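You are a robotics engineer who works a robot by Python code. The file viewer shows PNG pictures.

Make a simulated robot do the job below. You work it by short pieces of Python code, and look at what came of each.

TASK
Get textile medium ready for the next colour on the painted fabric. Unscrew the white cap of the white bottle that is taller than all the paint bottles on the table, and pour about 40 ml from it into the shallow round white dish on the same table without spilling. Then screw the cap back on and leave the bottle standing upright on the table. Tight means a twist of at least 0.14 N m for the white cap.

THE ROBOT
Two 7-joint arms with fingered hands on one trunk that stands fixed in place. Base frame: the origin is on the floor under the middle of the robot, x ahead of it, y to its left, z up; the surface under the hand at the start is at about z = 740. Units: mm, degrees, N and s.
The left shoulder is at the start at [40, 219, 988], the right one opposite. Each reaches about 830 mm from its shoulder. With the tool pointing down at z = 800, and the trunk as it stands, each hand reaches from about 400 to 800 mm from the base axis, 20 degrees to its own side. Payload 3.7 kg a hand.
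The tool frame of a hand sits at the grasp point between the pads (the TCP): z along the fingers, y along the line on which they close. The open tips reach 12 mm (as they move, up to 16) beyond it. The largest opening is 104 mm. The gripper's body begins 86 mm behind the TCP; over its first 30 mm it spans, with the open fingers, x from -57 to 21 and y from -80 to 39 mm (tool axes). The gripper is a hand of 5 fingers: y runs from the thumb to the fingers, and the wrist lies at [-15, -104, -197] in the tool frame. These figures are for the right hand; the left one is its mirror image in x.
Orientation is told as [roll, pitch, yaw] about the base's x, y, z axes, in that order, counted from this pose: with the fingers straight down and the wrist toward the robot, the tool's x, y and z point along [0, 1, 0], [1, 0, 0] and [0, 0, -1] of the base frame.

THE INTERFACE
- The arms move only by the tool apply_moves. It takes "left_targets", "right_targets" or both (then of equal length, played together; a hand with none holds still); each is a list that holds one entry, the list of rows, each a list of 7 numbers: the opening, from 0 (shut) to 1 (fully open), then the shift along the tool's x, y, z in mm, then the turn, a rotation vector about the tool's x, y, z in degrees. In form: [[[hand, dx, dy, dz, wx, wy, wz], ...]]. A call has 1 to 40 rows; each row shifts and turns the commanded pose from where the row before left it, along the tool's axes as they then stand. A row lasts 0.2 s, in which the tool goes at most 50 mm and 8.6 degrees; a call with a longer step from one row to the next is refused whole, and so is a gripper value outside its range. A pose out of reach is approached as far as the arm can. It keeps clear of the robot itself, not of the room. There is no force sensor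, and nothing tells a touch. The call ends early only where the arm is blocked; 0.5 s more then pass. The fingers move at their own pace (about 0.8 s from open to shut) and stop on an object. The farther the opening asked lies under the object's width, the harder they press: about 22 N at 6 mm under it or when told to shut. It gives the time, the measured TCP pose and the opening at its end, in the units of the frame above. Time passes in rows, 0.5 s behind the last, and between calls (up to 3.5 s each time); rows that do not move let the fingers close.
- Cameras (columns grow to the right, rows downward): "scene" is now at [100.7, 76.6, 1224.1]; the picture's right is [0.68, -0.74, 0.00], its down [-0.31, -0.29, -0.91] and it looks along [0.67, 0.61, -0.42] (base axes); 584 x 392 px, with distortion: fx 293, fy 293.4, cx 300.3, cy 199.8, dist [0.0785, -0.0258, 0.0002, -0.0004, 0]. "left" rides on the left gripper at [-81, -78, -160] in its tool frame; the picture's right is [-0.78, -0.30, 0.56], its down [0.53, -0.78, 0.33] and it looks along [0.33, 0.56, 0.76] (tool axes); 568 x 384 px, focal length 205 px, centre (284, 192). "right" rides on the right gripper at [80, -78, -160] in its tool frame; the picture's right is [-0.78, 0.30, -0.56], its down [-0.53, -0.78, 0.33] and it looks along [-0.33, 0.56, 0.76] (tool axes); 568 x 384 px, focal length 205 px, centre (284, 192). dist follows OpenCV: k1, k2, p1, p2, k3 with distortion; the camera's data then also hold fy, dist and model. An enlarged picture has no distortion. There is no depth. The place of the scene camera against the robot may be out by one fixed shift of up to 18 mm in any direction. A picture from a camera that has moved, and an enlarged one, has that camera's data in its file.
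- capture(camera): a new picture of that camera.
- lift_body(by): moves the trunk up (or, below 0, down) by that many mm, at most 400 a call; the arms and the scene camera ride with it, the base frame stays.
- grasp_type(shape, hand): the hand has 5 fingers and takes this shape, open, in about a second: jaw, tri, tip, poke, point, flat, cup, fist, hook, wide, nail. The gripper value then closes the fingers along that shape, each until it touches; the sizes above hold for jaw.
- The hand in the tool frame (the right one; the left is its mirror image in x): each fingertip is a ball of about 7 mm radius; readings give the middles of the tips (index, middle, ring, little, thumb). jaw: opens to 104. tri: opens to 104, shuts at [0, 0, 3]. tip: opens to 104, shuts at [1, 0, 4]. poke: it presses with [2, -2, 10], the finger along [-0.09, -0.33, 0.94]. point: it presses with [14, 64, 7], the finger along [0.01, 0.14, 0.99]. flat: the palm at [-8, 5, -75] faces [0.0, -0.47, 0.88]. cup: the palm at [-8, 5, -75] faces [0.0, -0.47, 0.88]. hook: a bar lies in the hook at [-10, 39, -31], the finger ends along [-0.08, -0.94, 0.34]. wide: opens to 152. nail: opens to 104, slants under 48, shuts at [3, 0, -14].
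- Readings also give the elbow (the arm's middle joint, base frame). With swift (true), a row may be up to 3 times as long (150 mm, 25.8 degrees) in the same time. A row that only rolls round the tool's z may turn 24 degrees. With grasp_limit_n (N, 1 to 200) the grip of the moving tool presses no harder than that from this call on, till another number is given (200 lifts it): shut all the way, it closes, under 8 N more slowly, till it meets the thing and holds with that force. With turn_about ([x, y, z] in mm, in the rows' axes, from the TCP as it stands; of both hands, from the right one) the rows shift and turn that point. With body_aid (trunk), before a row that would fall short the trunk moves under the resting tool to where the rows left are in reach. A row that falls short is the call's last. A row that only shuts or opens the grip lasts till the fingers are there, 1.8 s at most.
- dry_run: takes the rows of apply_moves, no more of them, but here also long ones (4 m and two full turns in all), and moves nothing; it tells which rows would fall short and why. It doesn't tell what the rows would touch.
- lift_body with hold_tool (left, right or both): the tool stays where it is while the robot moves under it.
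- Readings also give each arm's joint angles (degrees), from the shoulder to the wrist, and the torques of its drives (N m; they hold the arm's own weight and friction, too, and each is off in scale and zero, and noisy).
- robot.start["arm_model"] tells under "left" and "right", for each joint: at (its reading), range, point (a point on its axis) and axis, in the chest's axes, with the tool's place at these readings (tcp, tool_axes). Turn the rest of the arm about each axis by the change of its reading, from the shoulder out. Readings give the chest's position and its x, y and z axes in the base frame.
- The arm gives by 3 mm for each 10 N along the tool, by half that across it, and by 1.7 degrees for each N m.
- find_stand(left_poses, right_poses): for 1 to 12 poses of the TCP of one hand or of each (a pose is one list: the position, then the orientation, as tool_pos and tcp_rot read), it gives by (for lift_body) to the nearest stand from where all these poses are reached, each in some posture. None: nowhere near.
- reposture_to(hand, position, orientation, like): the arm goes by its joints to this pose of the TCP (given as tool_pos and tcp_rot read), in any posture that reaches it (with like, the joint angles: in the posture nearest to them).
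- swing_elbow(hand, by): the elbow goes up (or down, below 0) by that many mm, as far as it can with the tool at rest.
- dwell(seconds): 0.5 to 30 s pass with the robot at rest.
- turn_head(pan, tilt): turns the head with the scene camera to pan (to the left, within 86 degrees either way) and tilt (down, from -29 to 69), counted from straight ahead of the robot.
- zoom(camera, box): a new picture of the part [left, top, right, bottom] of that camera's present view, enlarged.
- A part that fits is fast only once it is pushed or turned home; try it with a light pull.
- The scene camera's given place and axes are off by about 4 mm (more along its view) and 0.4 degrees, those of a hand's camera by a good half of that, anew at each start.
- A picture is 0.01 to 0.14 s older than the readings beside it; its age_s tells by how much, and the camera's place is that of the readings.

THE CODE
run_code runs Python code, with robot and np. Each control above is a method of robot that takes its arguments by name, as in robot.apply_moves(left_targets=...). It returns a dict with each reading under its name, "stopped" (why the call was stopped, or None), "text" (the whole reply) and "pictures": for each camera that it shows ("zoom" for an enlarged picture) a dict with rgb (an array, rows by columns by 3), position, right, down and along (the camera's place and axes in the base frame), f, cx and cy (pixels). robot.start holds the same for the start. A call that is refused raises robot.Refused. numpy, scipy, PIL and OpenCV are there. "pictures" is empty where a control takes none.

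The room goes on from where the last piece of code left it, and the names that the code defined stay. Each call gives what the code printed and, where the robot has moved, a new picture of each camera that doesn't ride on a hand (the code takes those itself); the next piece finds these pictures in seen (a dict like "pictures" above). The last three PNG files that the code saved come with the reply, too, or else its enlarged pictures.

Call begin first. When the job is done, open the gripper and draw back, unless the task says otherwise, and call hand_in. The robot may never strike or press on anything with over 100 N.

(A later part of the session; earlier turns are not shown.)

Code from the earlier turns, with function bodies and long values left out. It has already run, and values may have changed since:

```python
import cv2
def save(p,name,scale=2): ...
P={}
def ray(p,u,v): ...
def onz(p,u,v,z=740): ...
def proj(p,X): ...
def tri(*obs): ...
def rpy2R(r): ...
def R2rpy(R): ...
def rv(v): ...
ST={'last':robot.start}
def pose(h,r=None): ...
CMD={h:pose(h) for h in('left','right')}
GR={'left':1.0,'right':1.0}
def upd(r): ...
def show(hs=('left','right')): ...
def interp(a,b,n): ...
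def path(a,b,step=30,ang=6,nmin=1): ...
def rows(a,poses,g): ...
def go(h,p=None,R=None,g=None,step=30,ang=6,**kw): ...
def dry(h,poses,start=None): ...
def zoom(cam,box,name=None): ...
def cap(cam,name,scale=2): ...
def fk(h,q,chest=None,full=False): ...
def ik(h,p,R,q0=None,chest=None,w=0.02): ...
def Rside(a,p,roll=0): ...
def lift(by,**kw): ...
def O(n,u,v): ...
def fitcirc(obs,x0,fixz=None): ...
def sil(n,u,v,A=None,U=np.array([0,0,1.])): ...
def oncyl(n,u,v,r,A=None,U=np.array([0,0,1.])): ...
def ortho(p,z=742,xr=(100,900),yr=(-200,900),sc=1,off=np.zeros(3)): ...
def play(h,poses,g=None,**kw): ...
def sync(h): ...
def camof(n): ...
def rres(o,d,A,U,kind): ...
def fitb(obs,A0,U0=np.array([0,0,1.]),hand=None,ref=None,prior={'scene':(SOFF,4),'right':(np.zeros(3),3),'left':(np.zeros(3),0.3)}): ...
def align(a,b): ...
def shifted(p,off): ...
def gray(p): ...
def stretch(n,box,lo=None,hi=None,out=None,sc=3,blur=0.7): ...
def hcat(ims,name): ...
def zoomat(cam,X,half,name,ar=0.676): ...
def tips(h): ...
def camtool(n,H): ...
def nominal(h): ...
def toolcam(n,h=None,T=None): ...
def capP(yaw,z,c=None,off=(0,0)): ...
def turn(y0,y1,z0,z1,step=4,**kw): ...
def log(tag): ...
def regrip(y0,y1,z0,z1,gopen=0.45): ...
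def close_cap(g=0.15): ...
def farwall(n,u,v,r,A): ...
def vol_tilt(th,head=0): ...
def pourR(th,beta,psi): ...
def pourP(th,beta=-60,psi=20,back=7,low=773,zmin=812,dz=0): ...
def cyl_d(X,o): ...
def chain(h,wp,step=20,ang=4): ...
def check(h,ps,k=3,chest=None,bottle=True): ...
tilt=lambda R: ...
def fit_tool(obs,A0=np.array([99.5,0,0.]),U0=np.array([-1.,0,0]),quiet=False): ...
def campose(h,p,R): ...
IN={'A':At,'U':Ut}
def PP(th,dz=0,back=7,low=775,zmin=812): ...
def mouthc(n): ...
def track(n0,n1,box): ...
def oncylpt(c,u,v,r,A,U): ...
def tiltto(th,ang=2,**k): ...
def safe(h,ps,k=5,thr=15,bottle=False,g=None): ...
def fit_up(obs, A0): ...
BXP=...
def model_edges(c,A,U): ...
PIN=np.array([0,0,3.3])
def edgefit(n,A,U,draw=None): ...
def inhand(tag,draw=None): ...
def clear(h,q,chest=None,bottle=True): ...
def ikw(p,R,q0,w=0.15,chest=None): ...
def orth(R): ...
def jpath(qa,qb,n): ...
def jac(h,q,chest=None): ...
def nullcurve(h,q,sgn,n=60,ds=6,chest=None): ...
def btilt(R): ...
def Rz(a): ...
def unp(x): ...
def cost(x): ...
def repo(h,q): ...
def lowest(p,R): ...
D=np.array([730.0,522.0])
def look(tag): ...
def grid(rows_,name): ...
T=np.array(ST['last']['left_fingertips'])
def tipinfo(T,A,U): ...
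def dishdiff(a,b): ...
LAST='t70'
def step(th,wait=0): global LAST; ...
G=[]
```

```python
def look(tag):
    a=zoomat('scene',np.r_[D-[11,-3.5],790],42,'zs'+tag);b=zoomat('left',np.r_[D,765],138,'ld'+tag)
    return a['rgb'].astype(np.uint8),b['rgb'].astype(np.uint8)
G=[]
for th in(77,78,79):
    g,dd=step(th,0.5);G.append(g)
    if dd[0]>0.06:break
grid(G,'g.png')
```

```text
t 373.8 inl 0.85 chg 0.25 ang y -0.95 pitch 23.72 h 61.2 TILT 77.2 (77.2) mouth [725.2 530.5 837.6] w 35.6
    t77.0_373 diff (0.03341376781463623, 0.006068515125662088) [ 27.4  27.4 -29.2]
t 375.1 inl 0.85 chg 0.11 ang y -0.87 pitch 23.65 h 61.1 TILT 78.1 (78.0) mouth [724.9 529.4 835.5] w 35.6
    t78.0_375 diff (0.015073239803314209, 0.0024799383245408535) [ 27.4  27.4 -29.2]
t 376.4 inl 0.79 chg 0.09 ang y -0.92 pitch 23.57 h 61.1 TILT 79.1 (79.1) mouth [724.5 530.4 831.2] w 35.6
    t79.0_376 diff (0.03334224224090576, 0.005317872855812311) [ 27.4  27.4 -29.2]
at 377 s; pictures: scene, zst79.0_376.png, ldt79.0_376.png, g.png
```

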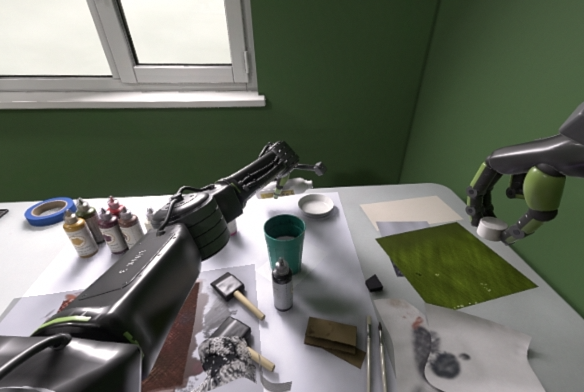

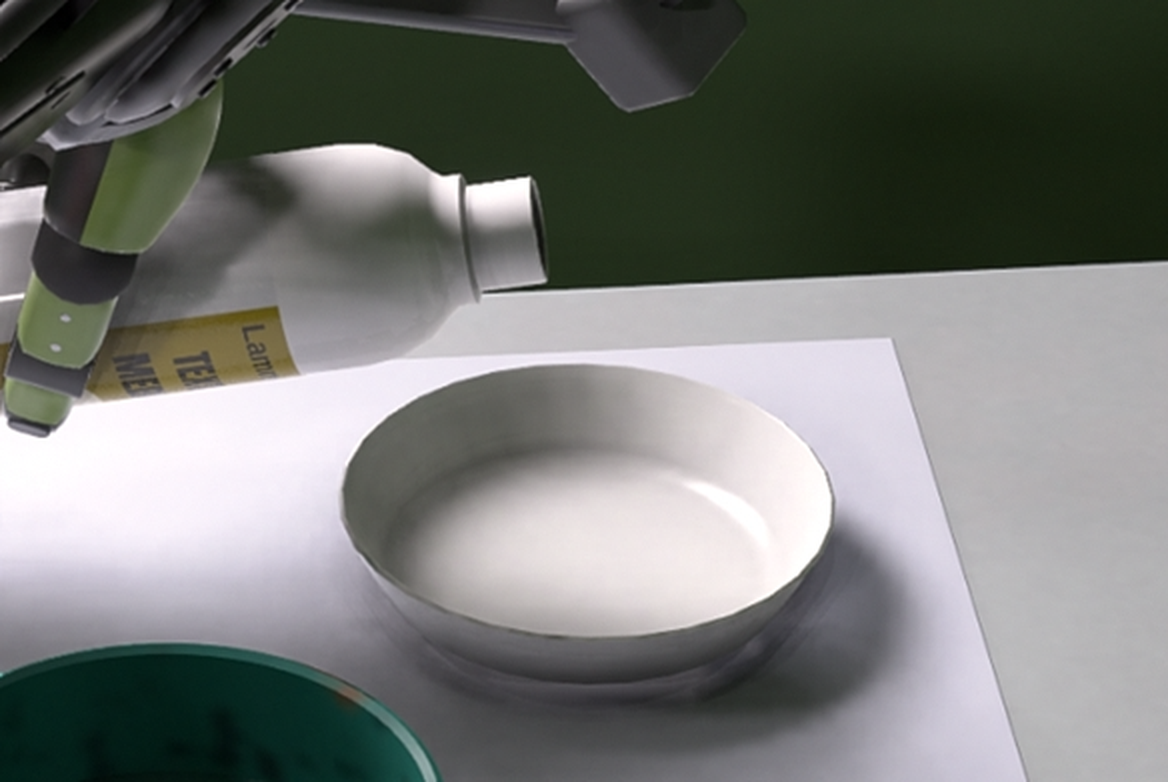

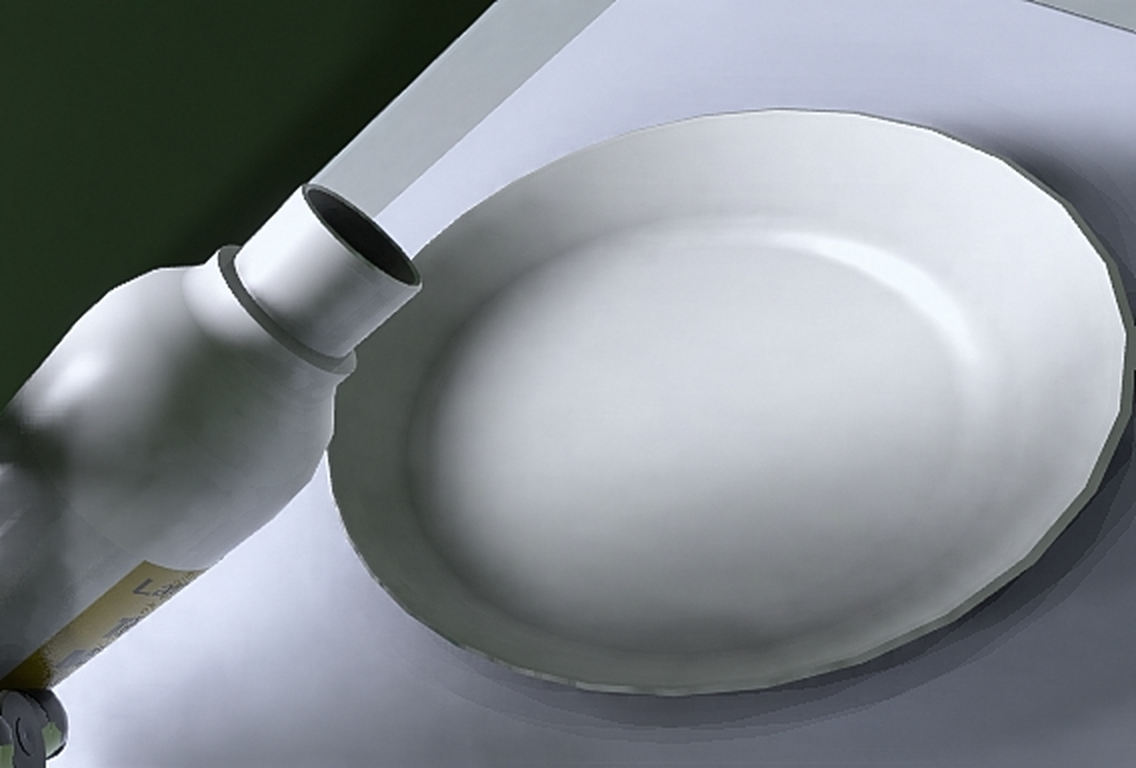

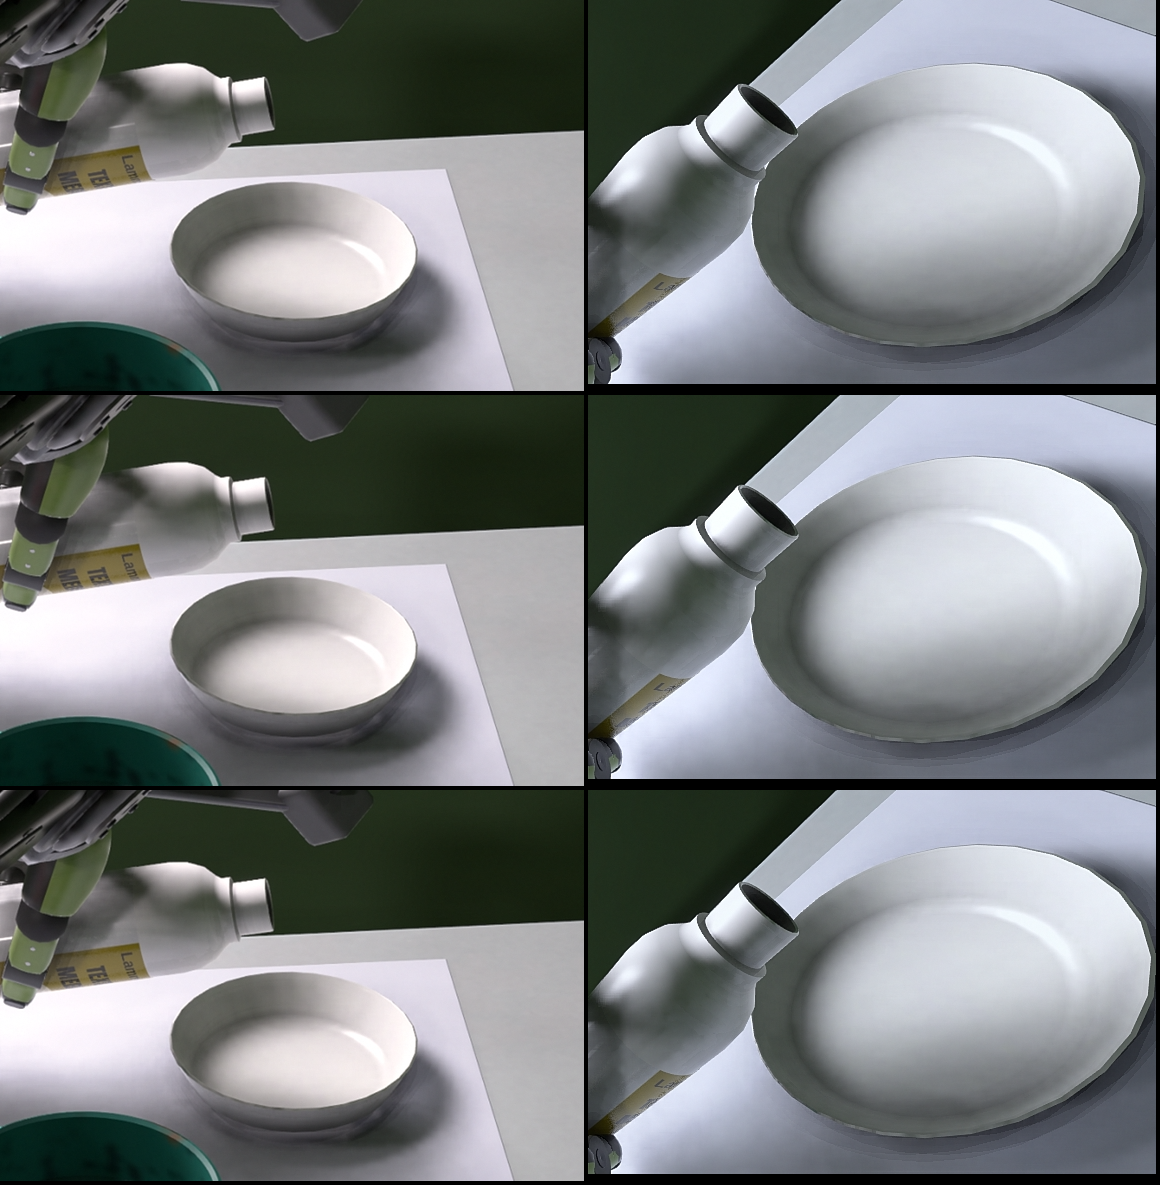

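```python
G=[]
for th in(79.8,80.6,81.4):
    g,dd=step(th,0.5);G.append(g)
    if dd[0]>0.05:break
grid(G,'g.png')
```

```text
t 378.0 inl 0.73 chg 0.25 ang y -0.84 pitch 23.34 h 61.1 TILT 80.0 (79.8) mouth [725.8 529.7 830.2] w 35.6
    t79.8_378 diff (0.018763214349746704, 0.002462259726598859) [ 27.4  27.4 -29.2]
t 379.4 inl 0.83 chg 0.19 ang y -0.99 pitch 23.22 h 61.1 TILT 80.8 (80.5) mouth [726.  529.7 828.3] w 35.6
    t80.6_379 diff (0.021747350692749023, 0.0036187029909342527) [ 27.4  27.4 -29.2]
t 380.4 inl 0.75 chg 0.08 ang y -1.01 pitch 23.30 h 61.1 TILT 81.3 (81.0) mouth [724.6 529.  825.9] w 35.6
    t81.4_380 diff (0.578965961933136, 0.03510323911905289) [ 27.4  27.4 -29.2]
at 381 s; pictures: scene, zst81.4_380.png, ldt81.4_380.png, g.png
```

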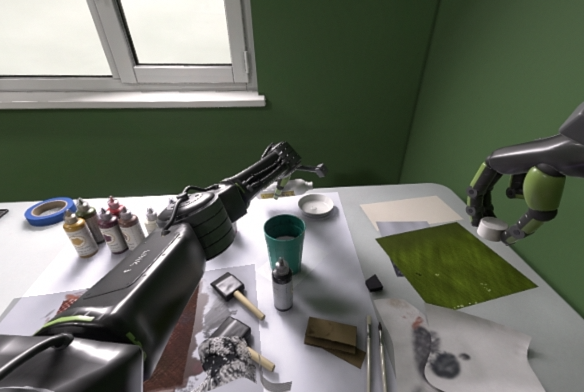

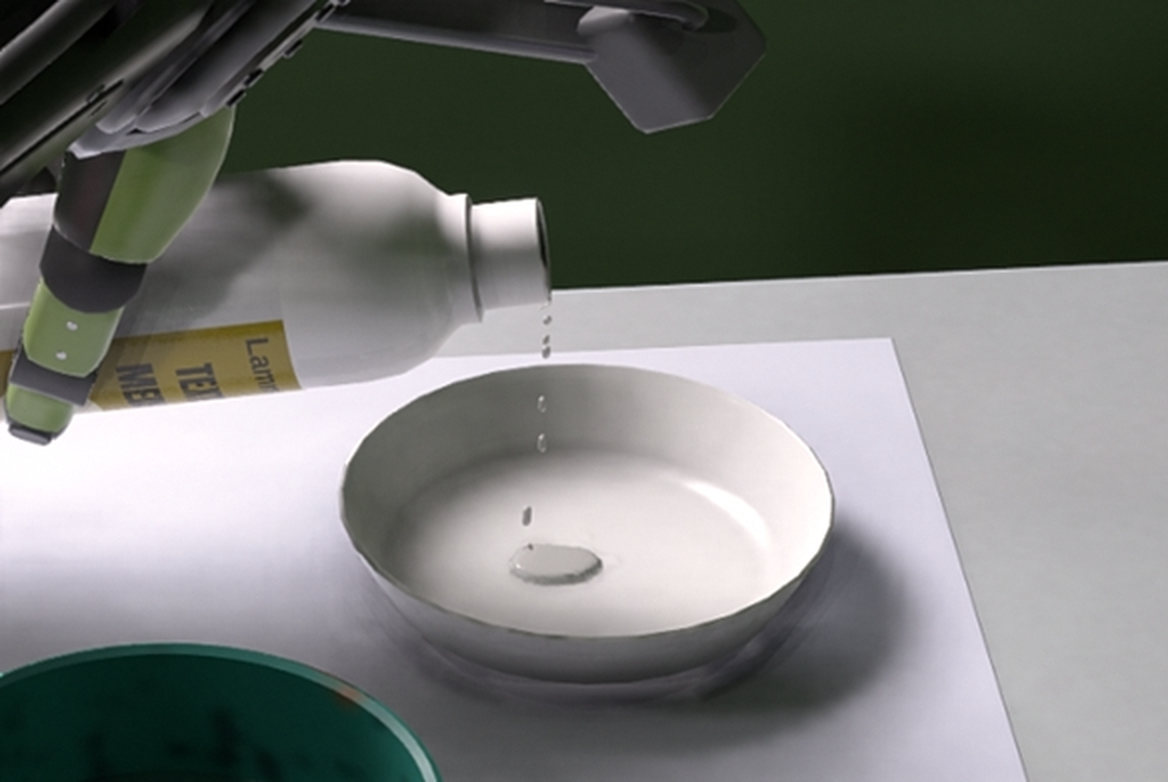

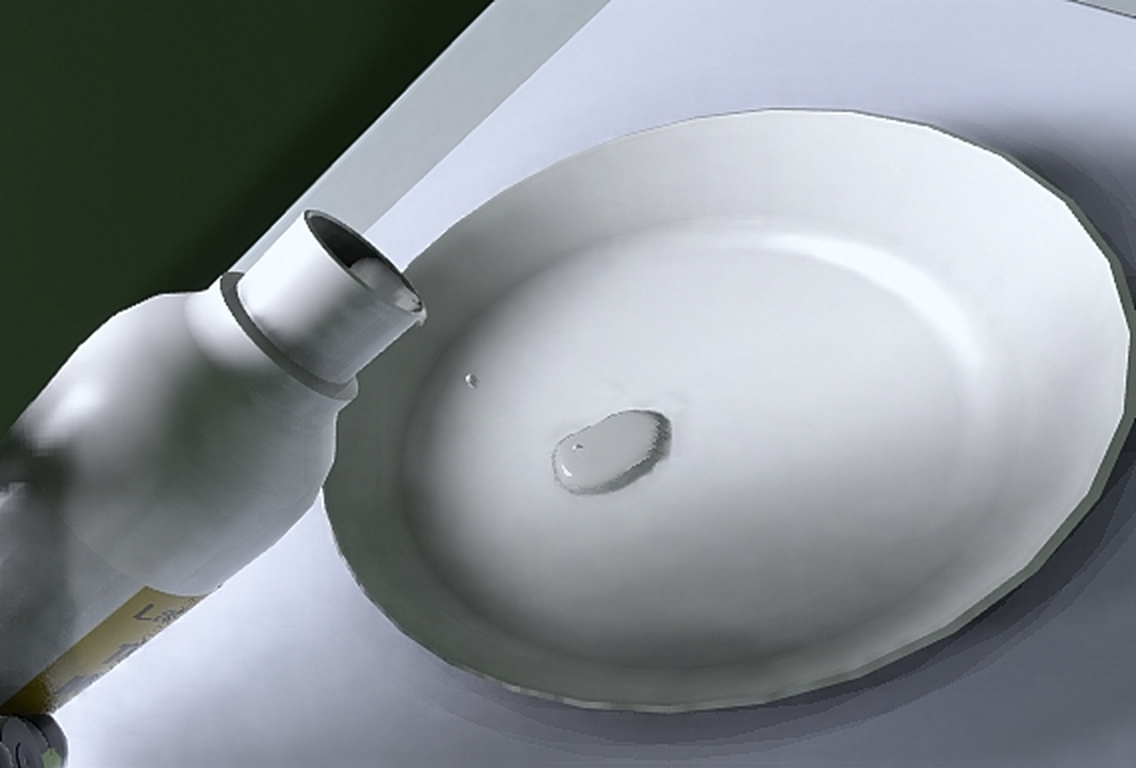

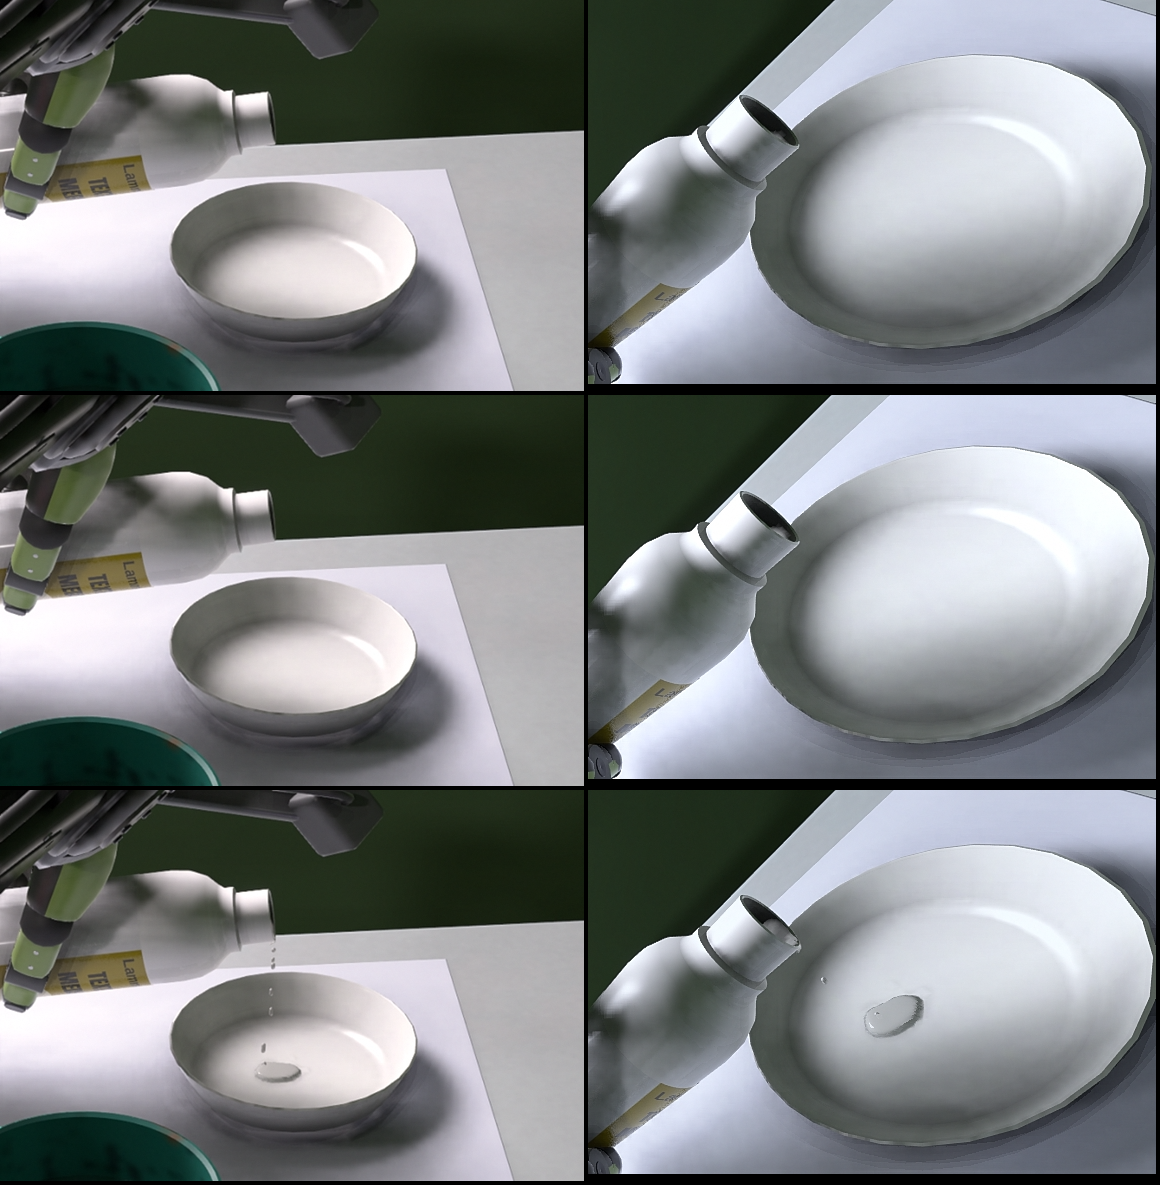

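```python
def obs(wait=0):
    global LAST
    if wait: upd(robot.dwell(seconds=wait))
    tag='o%d'%(ST['last']['time']*10);inhand(tag);g=look(tag);LAST=tag;print('  ',tag);return g
G=[obs(0.5),obs(1.5),obs(2)]
grid(G,'g.png')
```

```text
t 381.8 inl 0.80 chg 0.17 ang y -1.14 pitch 23.41 h 61.1 TILT 81.2 (80.9) mouth [724.3 529.1 826.5] w 35.6
   o3818
t 383.3 inl 0.76 chg 0.08 ang y -1.10 pitch 23.34 h 61.1 TILT 81.3 (80.9) mouth [724.2 529.1 826.3] w 35.6
   o3833
t 385.3 inl 0.82 chg 1.02 ang y -1.69 pitch 24.18 h 61.0 TILT 80.6 (80.2) mouth [723.3 528.5 827.3] w 35.6
   o3853
at 385 s; pictures: scene, zso3853.png, ldo3853.png, g.png
```

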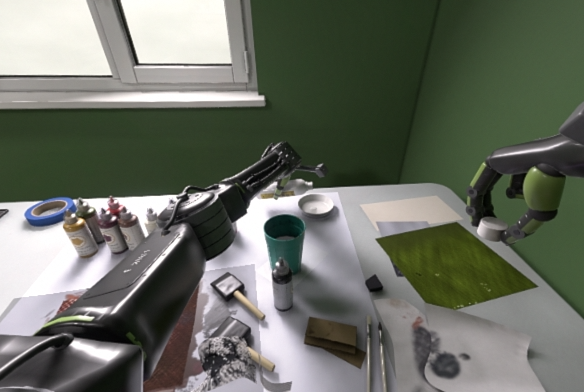

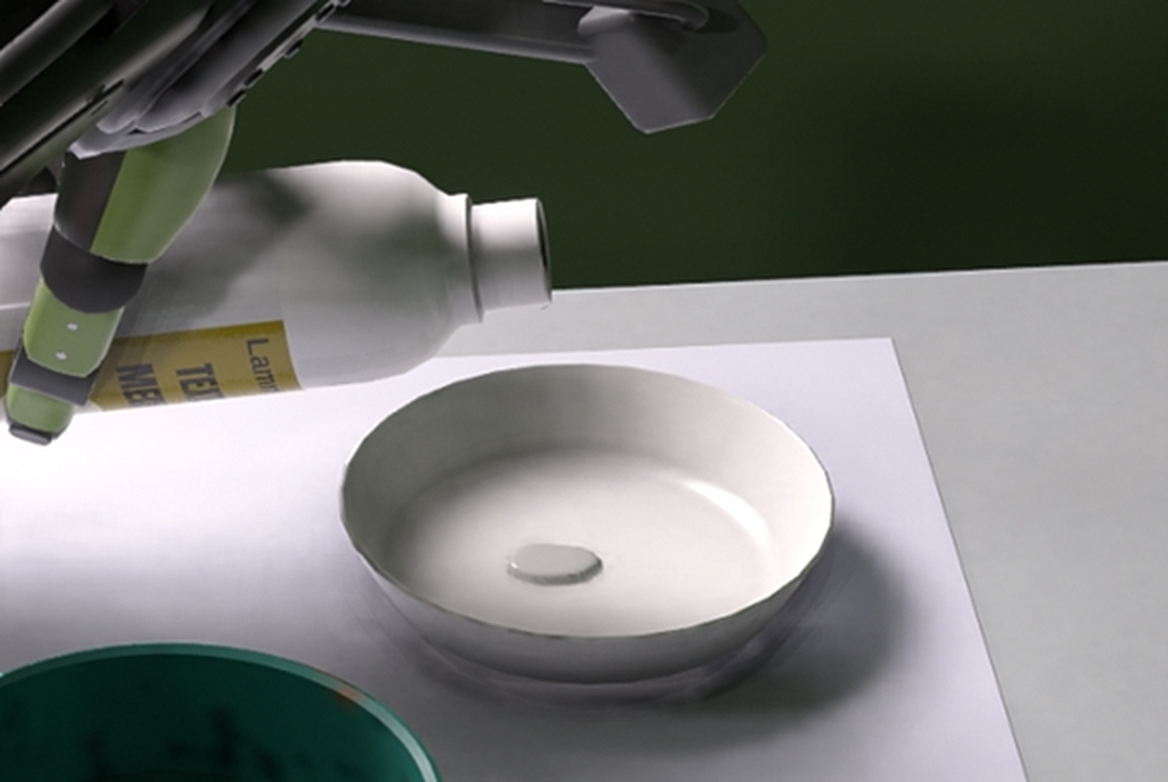

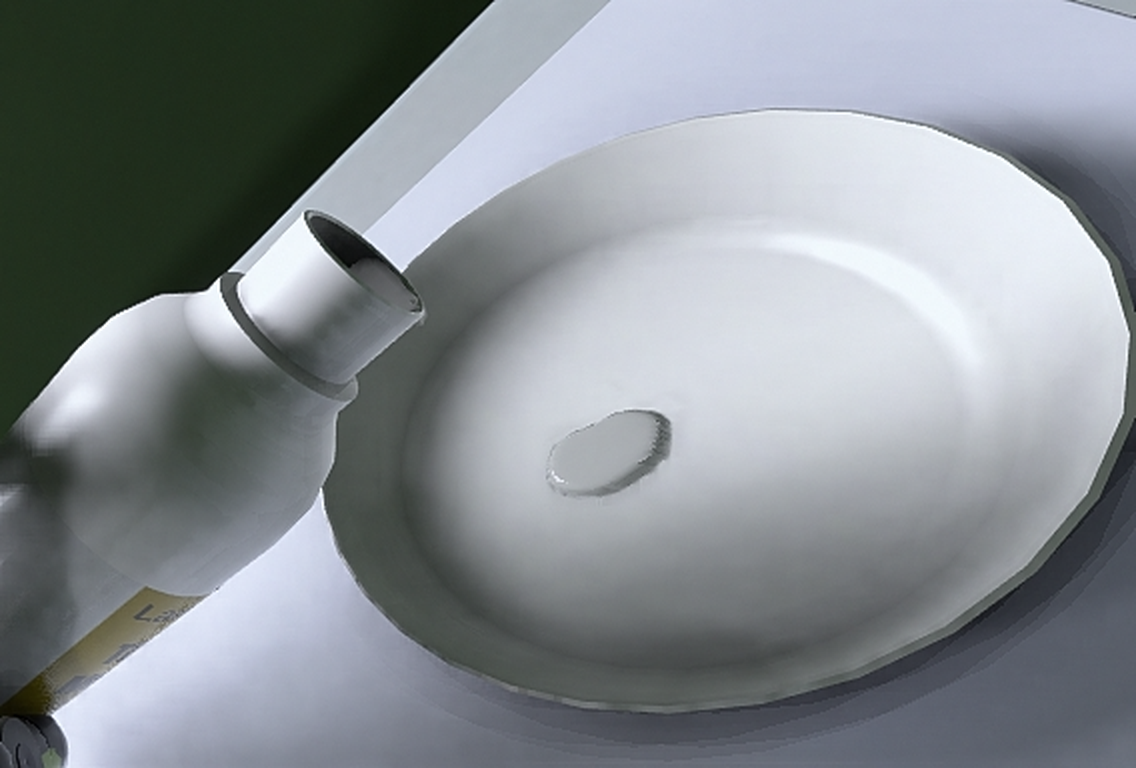

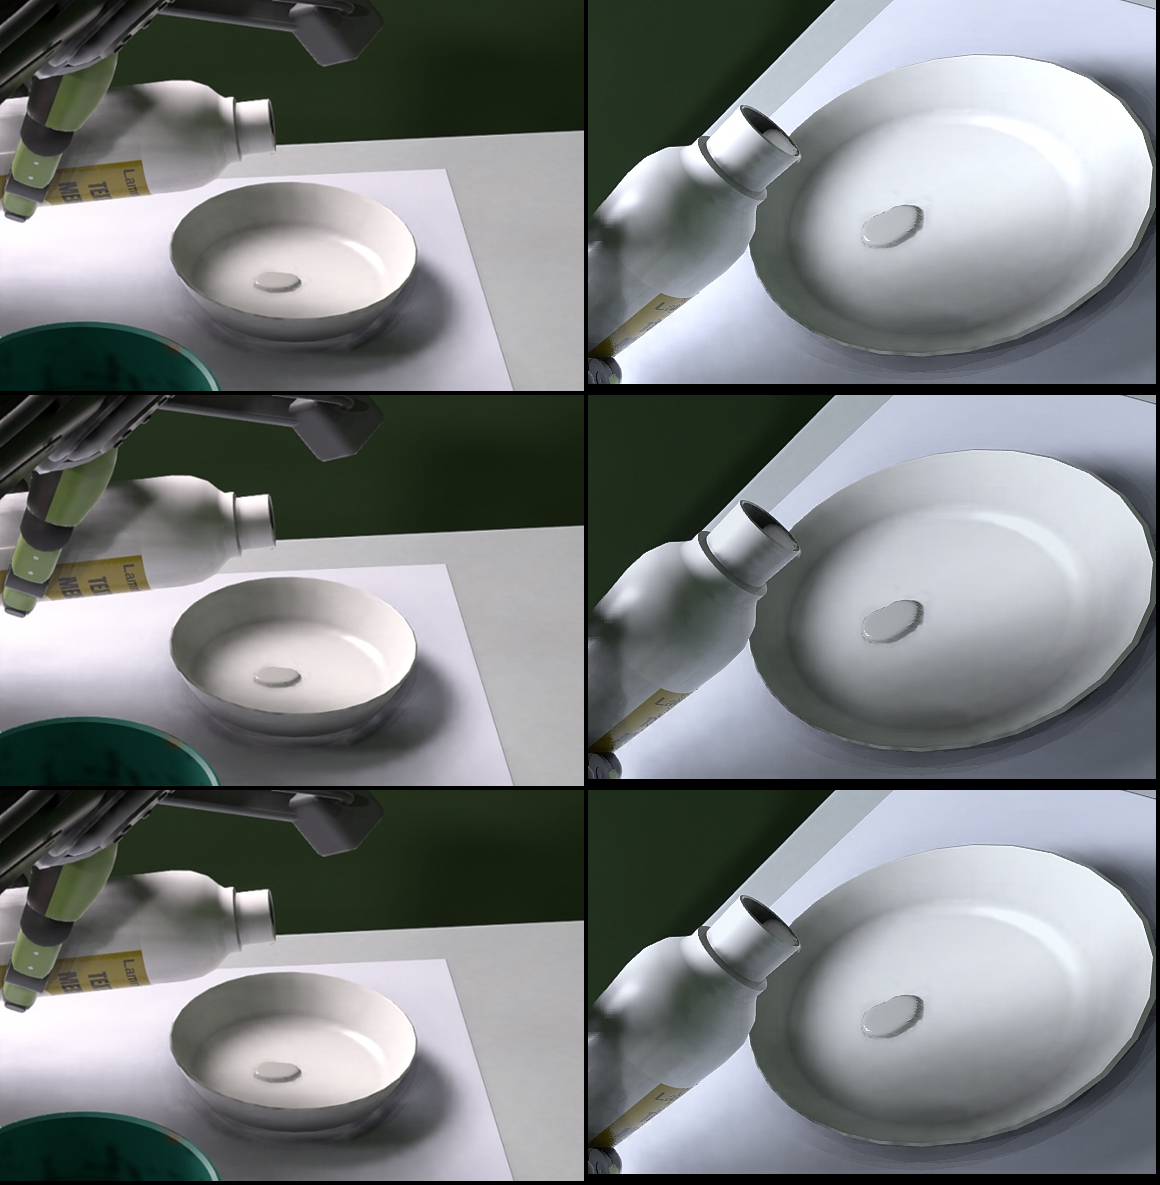

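```python
A_,U_,inl=edgefit('lpo3833',*edgefit('lpt81.4_380',IN['A'],IN['U'])[:2]);print(A_,U_,np.degrees(np.arctan2(-U_[2],-U_[0])),np.degrees(np.arcsin(U_[1])),inl)
IN.update(A=A_,U=U_);TH0=btilt(CMD['left'][1]);print('cmd tilt',TH0, PP(TH0)[0]-CMD['left'][0])
zoomat('scene',np.r_[D-[11,-3.5],755],22,'zsF');zoomat('left',np.r_[D+[-3,3],750],40,'ldF')
```

```text
[55.6  2.8 28.1] [-0.9 -0.  -0.4] 24.111641792902674 -1.620175883779431 0.7746478873239436
cmd tilt 80.67585064908069 [-0.4 -0.2  1.1]
at 385 s; pictures: zsF.png, ldF.png
```

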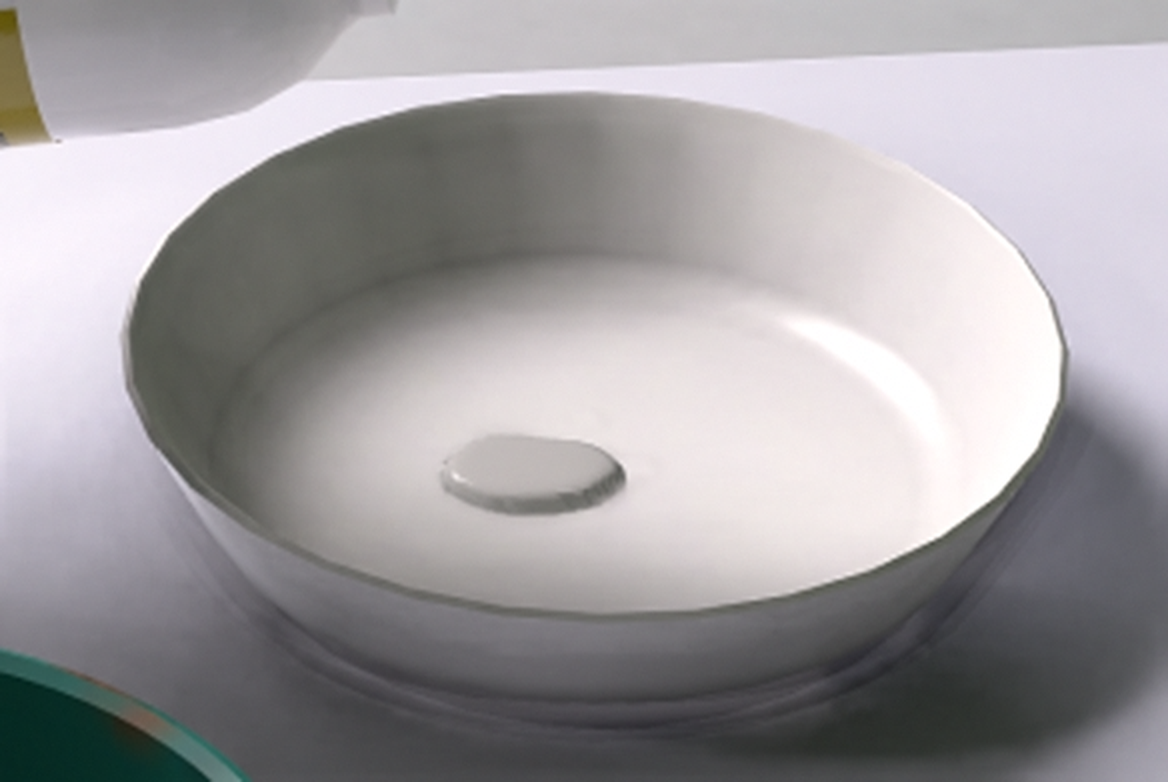

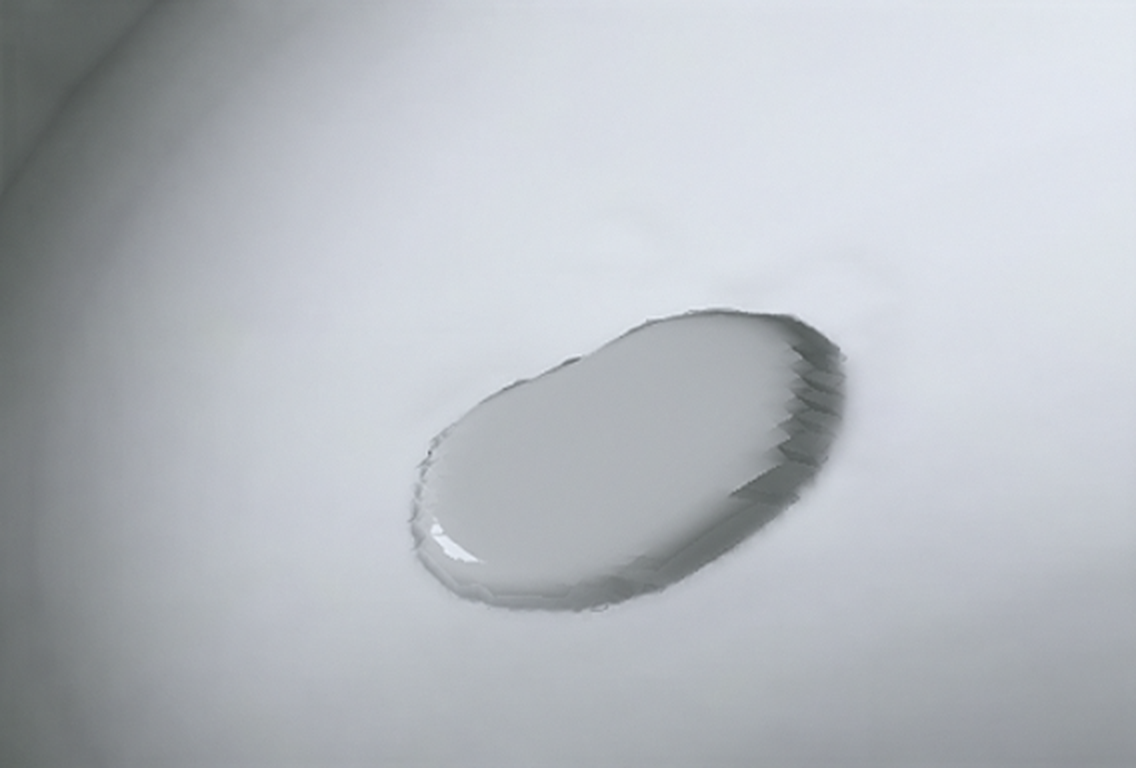

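```python
rimS=[(580,92),(375,118),(275,157),(210,198),(165,245),(132,305),(122,345),(127,390),(1068,350),(1055,295),(1020,245),(960,195),(800,125),(700,101),(630,619),(500,610),(380,585),(250,530),(165,458),(800,600),(945,543),(1035,455)]
rimL=[(770,108),(855,110),(930,125),(1003,154),(1066,194),(1112,250),(1104,497),(1032,577),(948,637),(855,681),(760,707),(670,714),(590,708),(515,692),(445,662),(388,620),(345,562),(322,492),(480,207),(560,160),(690,118)]
pudS=[(445,478),(455,494),(480,506),(520,514),(560,512),(600,503),(622,490),(626,478)]
pudL=[(430,445),(412,520),(418,560),(450,594),(500,608),(560,611),(620,600),(680,582),(740,543),(800,496),(835,440),(845,380),(840,350),(795,316)]
ZR=763.5
np.set_printoptions(precision=2)
cS,eS=fitcirc([('zsF',rimS)],[720,526,ZR,56],fixz=ZR);cL,eL=fitcirc([('ldo3853',rimL)],[730,522,ZR,56],fixz=ZR);print(cS,eS,cL,eL)
def rel(n,pts,c,dep,R0=56.2):
    k=R0/c[3];return np.array([(onz(P[n],u/2,v/2,ZR-dep/k)[:2]-c[:2])*k for u,v in pts])
def dseg(p,Q):
    return min(np.linalg.norm(p-(a+np.clip((p-a)@(b-a)/((b-a)@(b-a)),0,1)*(b-a))) for a,b in zip(Q[:-1],Q[1:]))
for dep in np.arange(17,25,0.5):
    a=rel('zsF',pudS,cS,dep);b=rel('ldF',pudL,cL,dep);print(dep,np.array([dseg(p,b) for p in a]),a.mean(0),b.mean(0))
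print(P['zsF']['position'],P['ldF']['position'],P['ldo3853']['position'])
```

```text
[717.89 523.11 762.95  55.93] 0.3567058248512791 [728.31 518.03 763.5   55.81] 0.18633342451871704
17.0 [1.08 2.53 3.12 3.24 3.19 2.78 2.24 1.05] [-10.24   0.15] [-7.27  4.31]
17.5 [0.77 2.15 2.68 2.78 2.74 2.41 1.97 0.78] [-9.67  0.58] [-7.08  4.49]
18.0 [0.46 1.77 2.24 2.32 2.3  2.03 1.7  0.58] [-9.11  1.  ] [-6.89  4.67]
18.5 [0.16 1.38 1.8  1.86 1.86 1.66 1.43 0.41] [-8.54  1.43] [-6.7   4.85]
19.0 [0.15 1.   1.36 1.4  1.41 1.28 1.16 0.23] [-7.97  1.86] [-6.51  5.03]
19.5 [0.38 0.62 0.92 0.94 0.97 0.91 0.89 0.05] [-7.4   2.28] [-6.32  5.21]
20.0 [0.48 0.24 0.48 0.48 0.53 0.54 0.62 0.06] [-6.83  2.71] [-6.12  5.39]
20.5 [0.58 0.14 0.04 0.03 0.08 0.16 0.35 0.02] [-6.26  3.14] [-5.93  5.57]
21.0 [0.67 0.44 0.4  0.43 0.36 0.21 0.14 0.1 ] [-5.69  3.56] [-5.74  5.75]
21.5 [0.77 0.75 0.84 0.88 0.8  0.51 0.04 0.18] [-5.12  3.99] [-5.55  5.93]
22.0 [0.86 1.06 1.28 1.34 1.25 0.78 0.21 0.25] [-4.55  4.42] [-5.36  6.11]
22.5 [0.85 1.36 1.72 1.79 1.69 1.05 0.39 0.33] [-3.99  4.85] [-5.17  6.29]
23.0 [0.73 1.67 2.13 2.24 2.13 1.32 0.46 0.41] [-3.42  5.27] [-4.97  6.47]
23.5 [0.61 1.97 2.51 2.7  2.58 1.59 0.38 0.49] [-2.85  5.7 ] [-4.78  6.65]
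24.0 [0.48 2.17 2.89 3.15 3.02 1.86 0.31 0.74] [-2.28  6.13] [-4.59  6.83]
24.5 [0.36 2.27 3.28 3.61 3.46 2.13 0.23 1.12] [-1.71  6.55] [-4.4   7.01]
[ 104.2   70.4 1277.1] [652.1 457.4 926.5] [652.1 457.4 926.5]
at 385 s; pictures: none, as the robot has not moved
```

```python
np.set_printoptions(precision=1)
OFF=CMD['left'][0]-PP(TH0)[0]
def PQ(d):
    p,R=PP(TH0+d);return p+OFF,R
CUR=[0.]
def pour(d,rate=0.2):
    n=max(1,int(np.ceil(abs(d-CUR[0])/rate)));play('left',[PQ(CUR[0]+(d-CUR[0])*(i+1)/n) for i in range(n)]);CUR[0]=d
def obs(wait=0):
    global LAST
    if wait: upd(robot.dwell(seconds=wait))
    tag='o%d'%round(ST['last']['time']*10);g=look(tag);LAST=tag
    P['lp'+tag]=robot.zoom(camera='left',box=BXP)['pictures']['zoom'];A,U,inl=edgefit('lp'+tag,IN['A'],IN['U'])
    print(tag,'d',CUR[0],'pitch %.2f y %.2f inl %.2f'%(np.degrees(np.arctan2(-U[2],-U[0])),np.degrees(np.arcsin(U[1])),inl),'meas tilt %.2f'%btilt(pose('left')[1]),np.array(ST['last']['left_fingertips'])[[0,1,4],1],ST['last']['left_joint angles']);return g
pour(1.2)
G=[obs(),obs(1.5),obs(2)]
grid(G,'g.png')
```

```text
o3869 d 1.2 pitch 23.92 y -1.65 inl 0.75 meas tilt 81.87 [ 27.4  27.4 -29.2] [74.7, 39.1, -62.4, 28.3, 26.8, -53.0, 39.0]
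o3902 d 1.2 pitch 24.10 y -1.70 inl 0.76 meas tilt 81.87 [ 27.4  27.4 -29.2] [74.7, 39.1, -62.4, 28.3, 26.7, -53.0, 39.0]
o3937 d 1.2 pitch 24.21 y -1.76 inl 0.77 meas tilt 81.87 [ 27.4  27.4 -29.2] [74.7, 39.1, -62.4, 28.3, 26.7, -53.0, 39.0]
at 395 s; pictures: scene, zso3937.png, ldo3937.png, g.png
```

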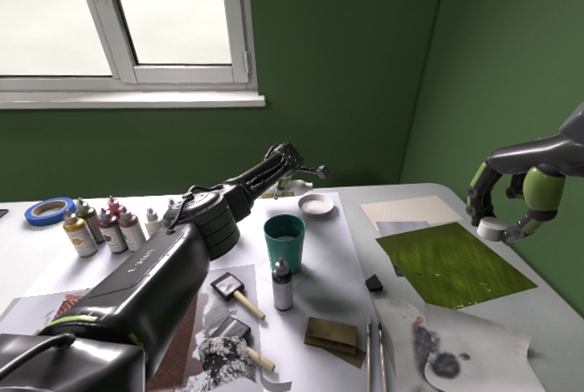

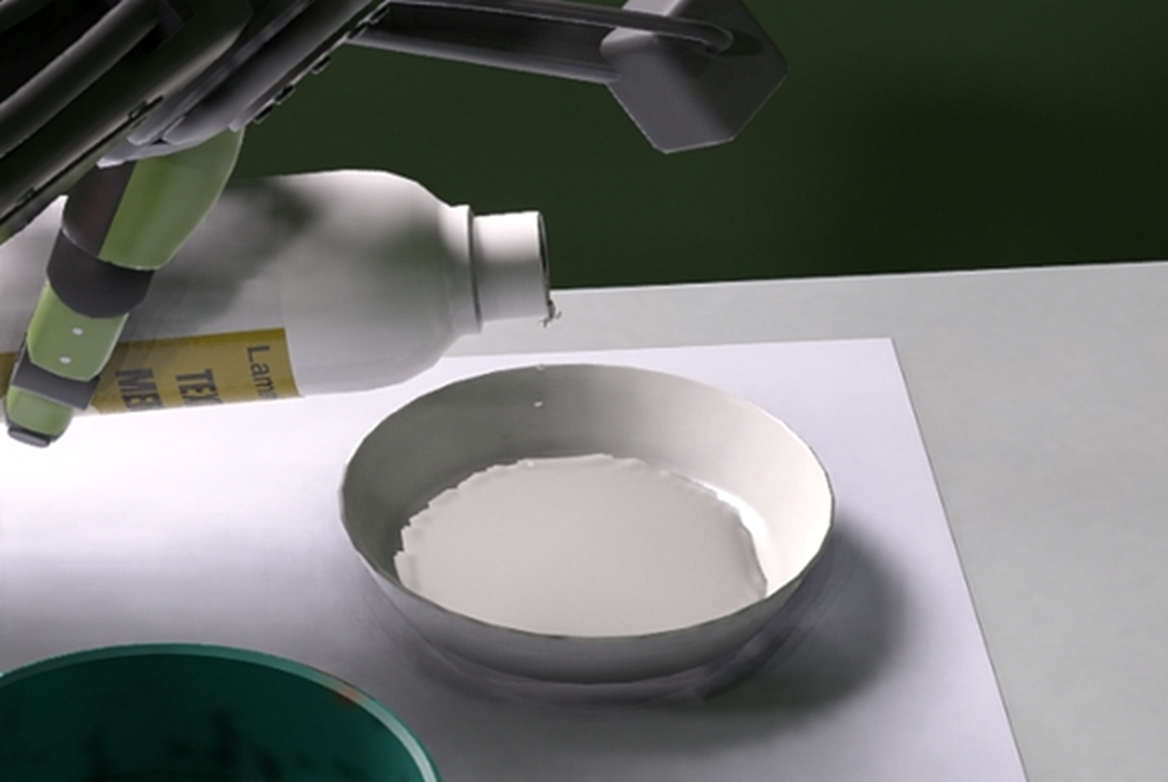

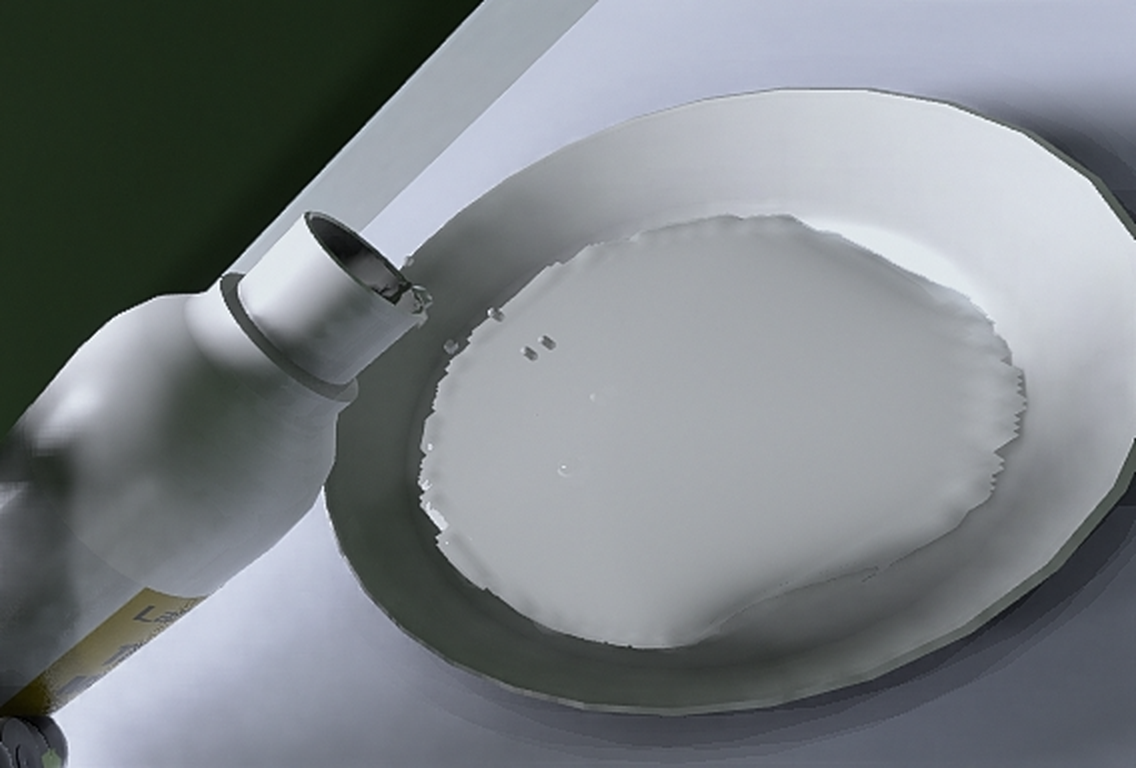

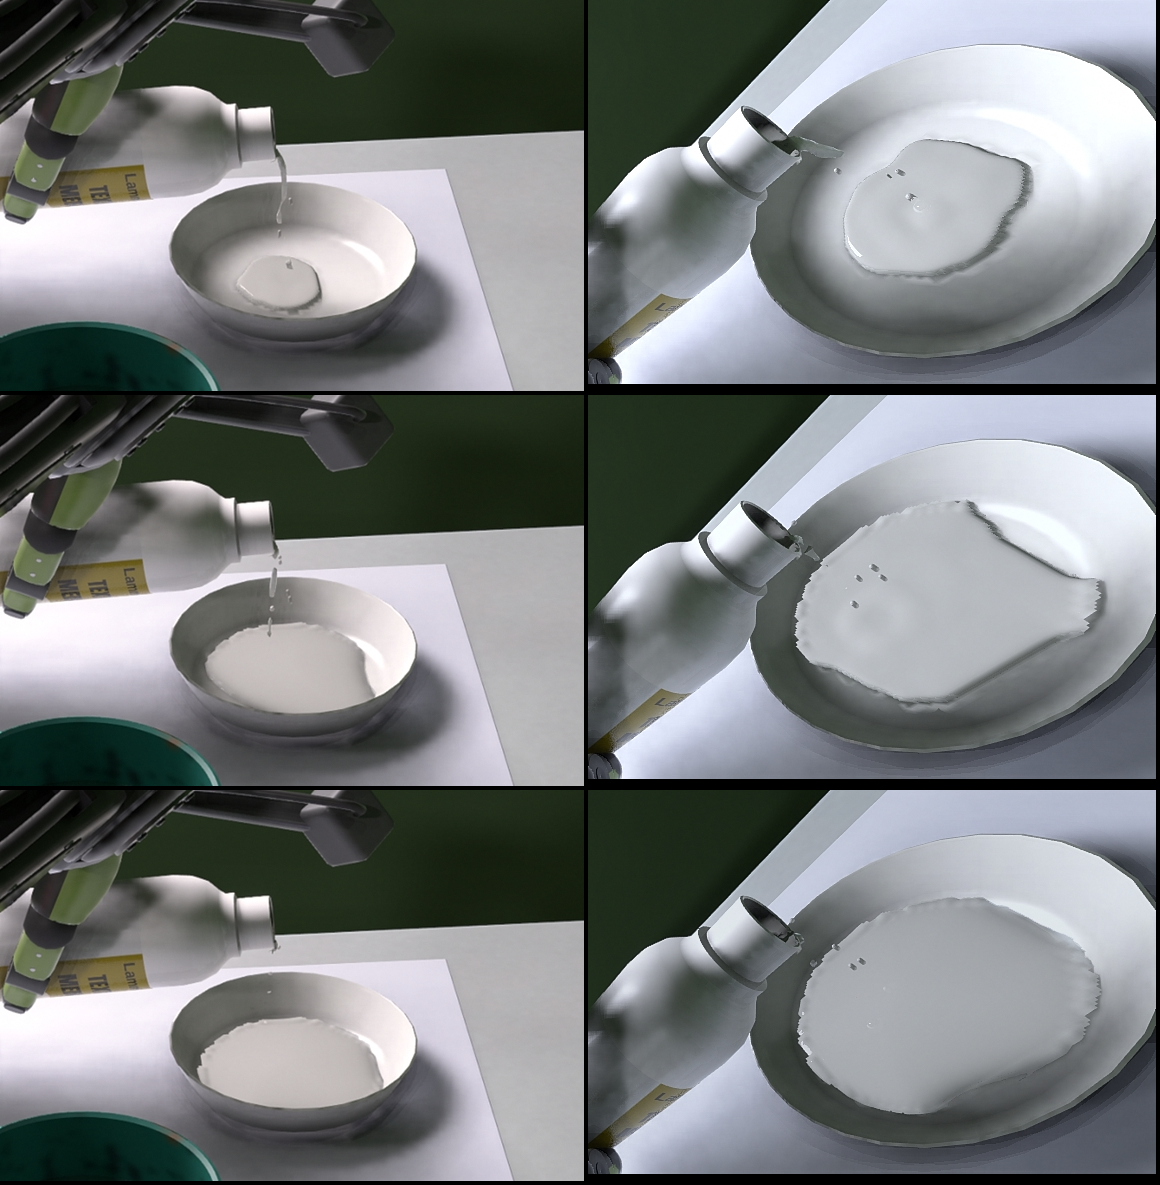

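```python
def look(tag):
    a=zoomat('scene',np.r_[D-[11,-3.5],790],42,'zs'+tag);b=zoomat('left',np.r_[D+[4,-8],760],125,'ld'+tag)
    return a['rgb'].astype(np.uint8),b['rgb'].astype(np.uint8)
G=[obs()]
pour(2.4)
G+=[obs(1),obs(5)]
grid(G,'g.png')
zoomat('scene',np.r_[D-[11,-3.5],755],22,'zsF2');save(P['ld'+LAST],'ld.png');print(LAST)
```

```text
o3937 d 1.2 pitch 24.08 y -1.62 inl 0.77 meas tilt 81.87 [ 27.4  27.4 -29.2] [74.7, 39.1, -62.4, 28.3, 26.7, -53.0, 39.0]
o3984 d 2.4 pitch 23.54 y -1.33 inl 0.80 meas tilt 82.95 [ 27.4  27.4 -29.2] [74.5, 38.9, -62.9, 28.4, 25.8, -53.1, 39.5]
o4054 d 2.4 pitch 24.03 y -1.67 inl 0.77 meas tilt 82.95 [ 27.4  27.4 -29.2] [74.5, 38.9, -62.9, 28.4, 25.8, -53.1, 39.5]
o4054
at 405 s; pictures: scene, g.png, zsF2.png, ld.png
```

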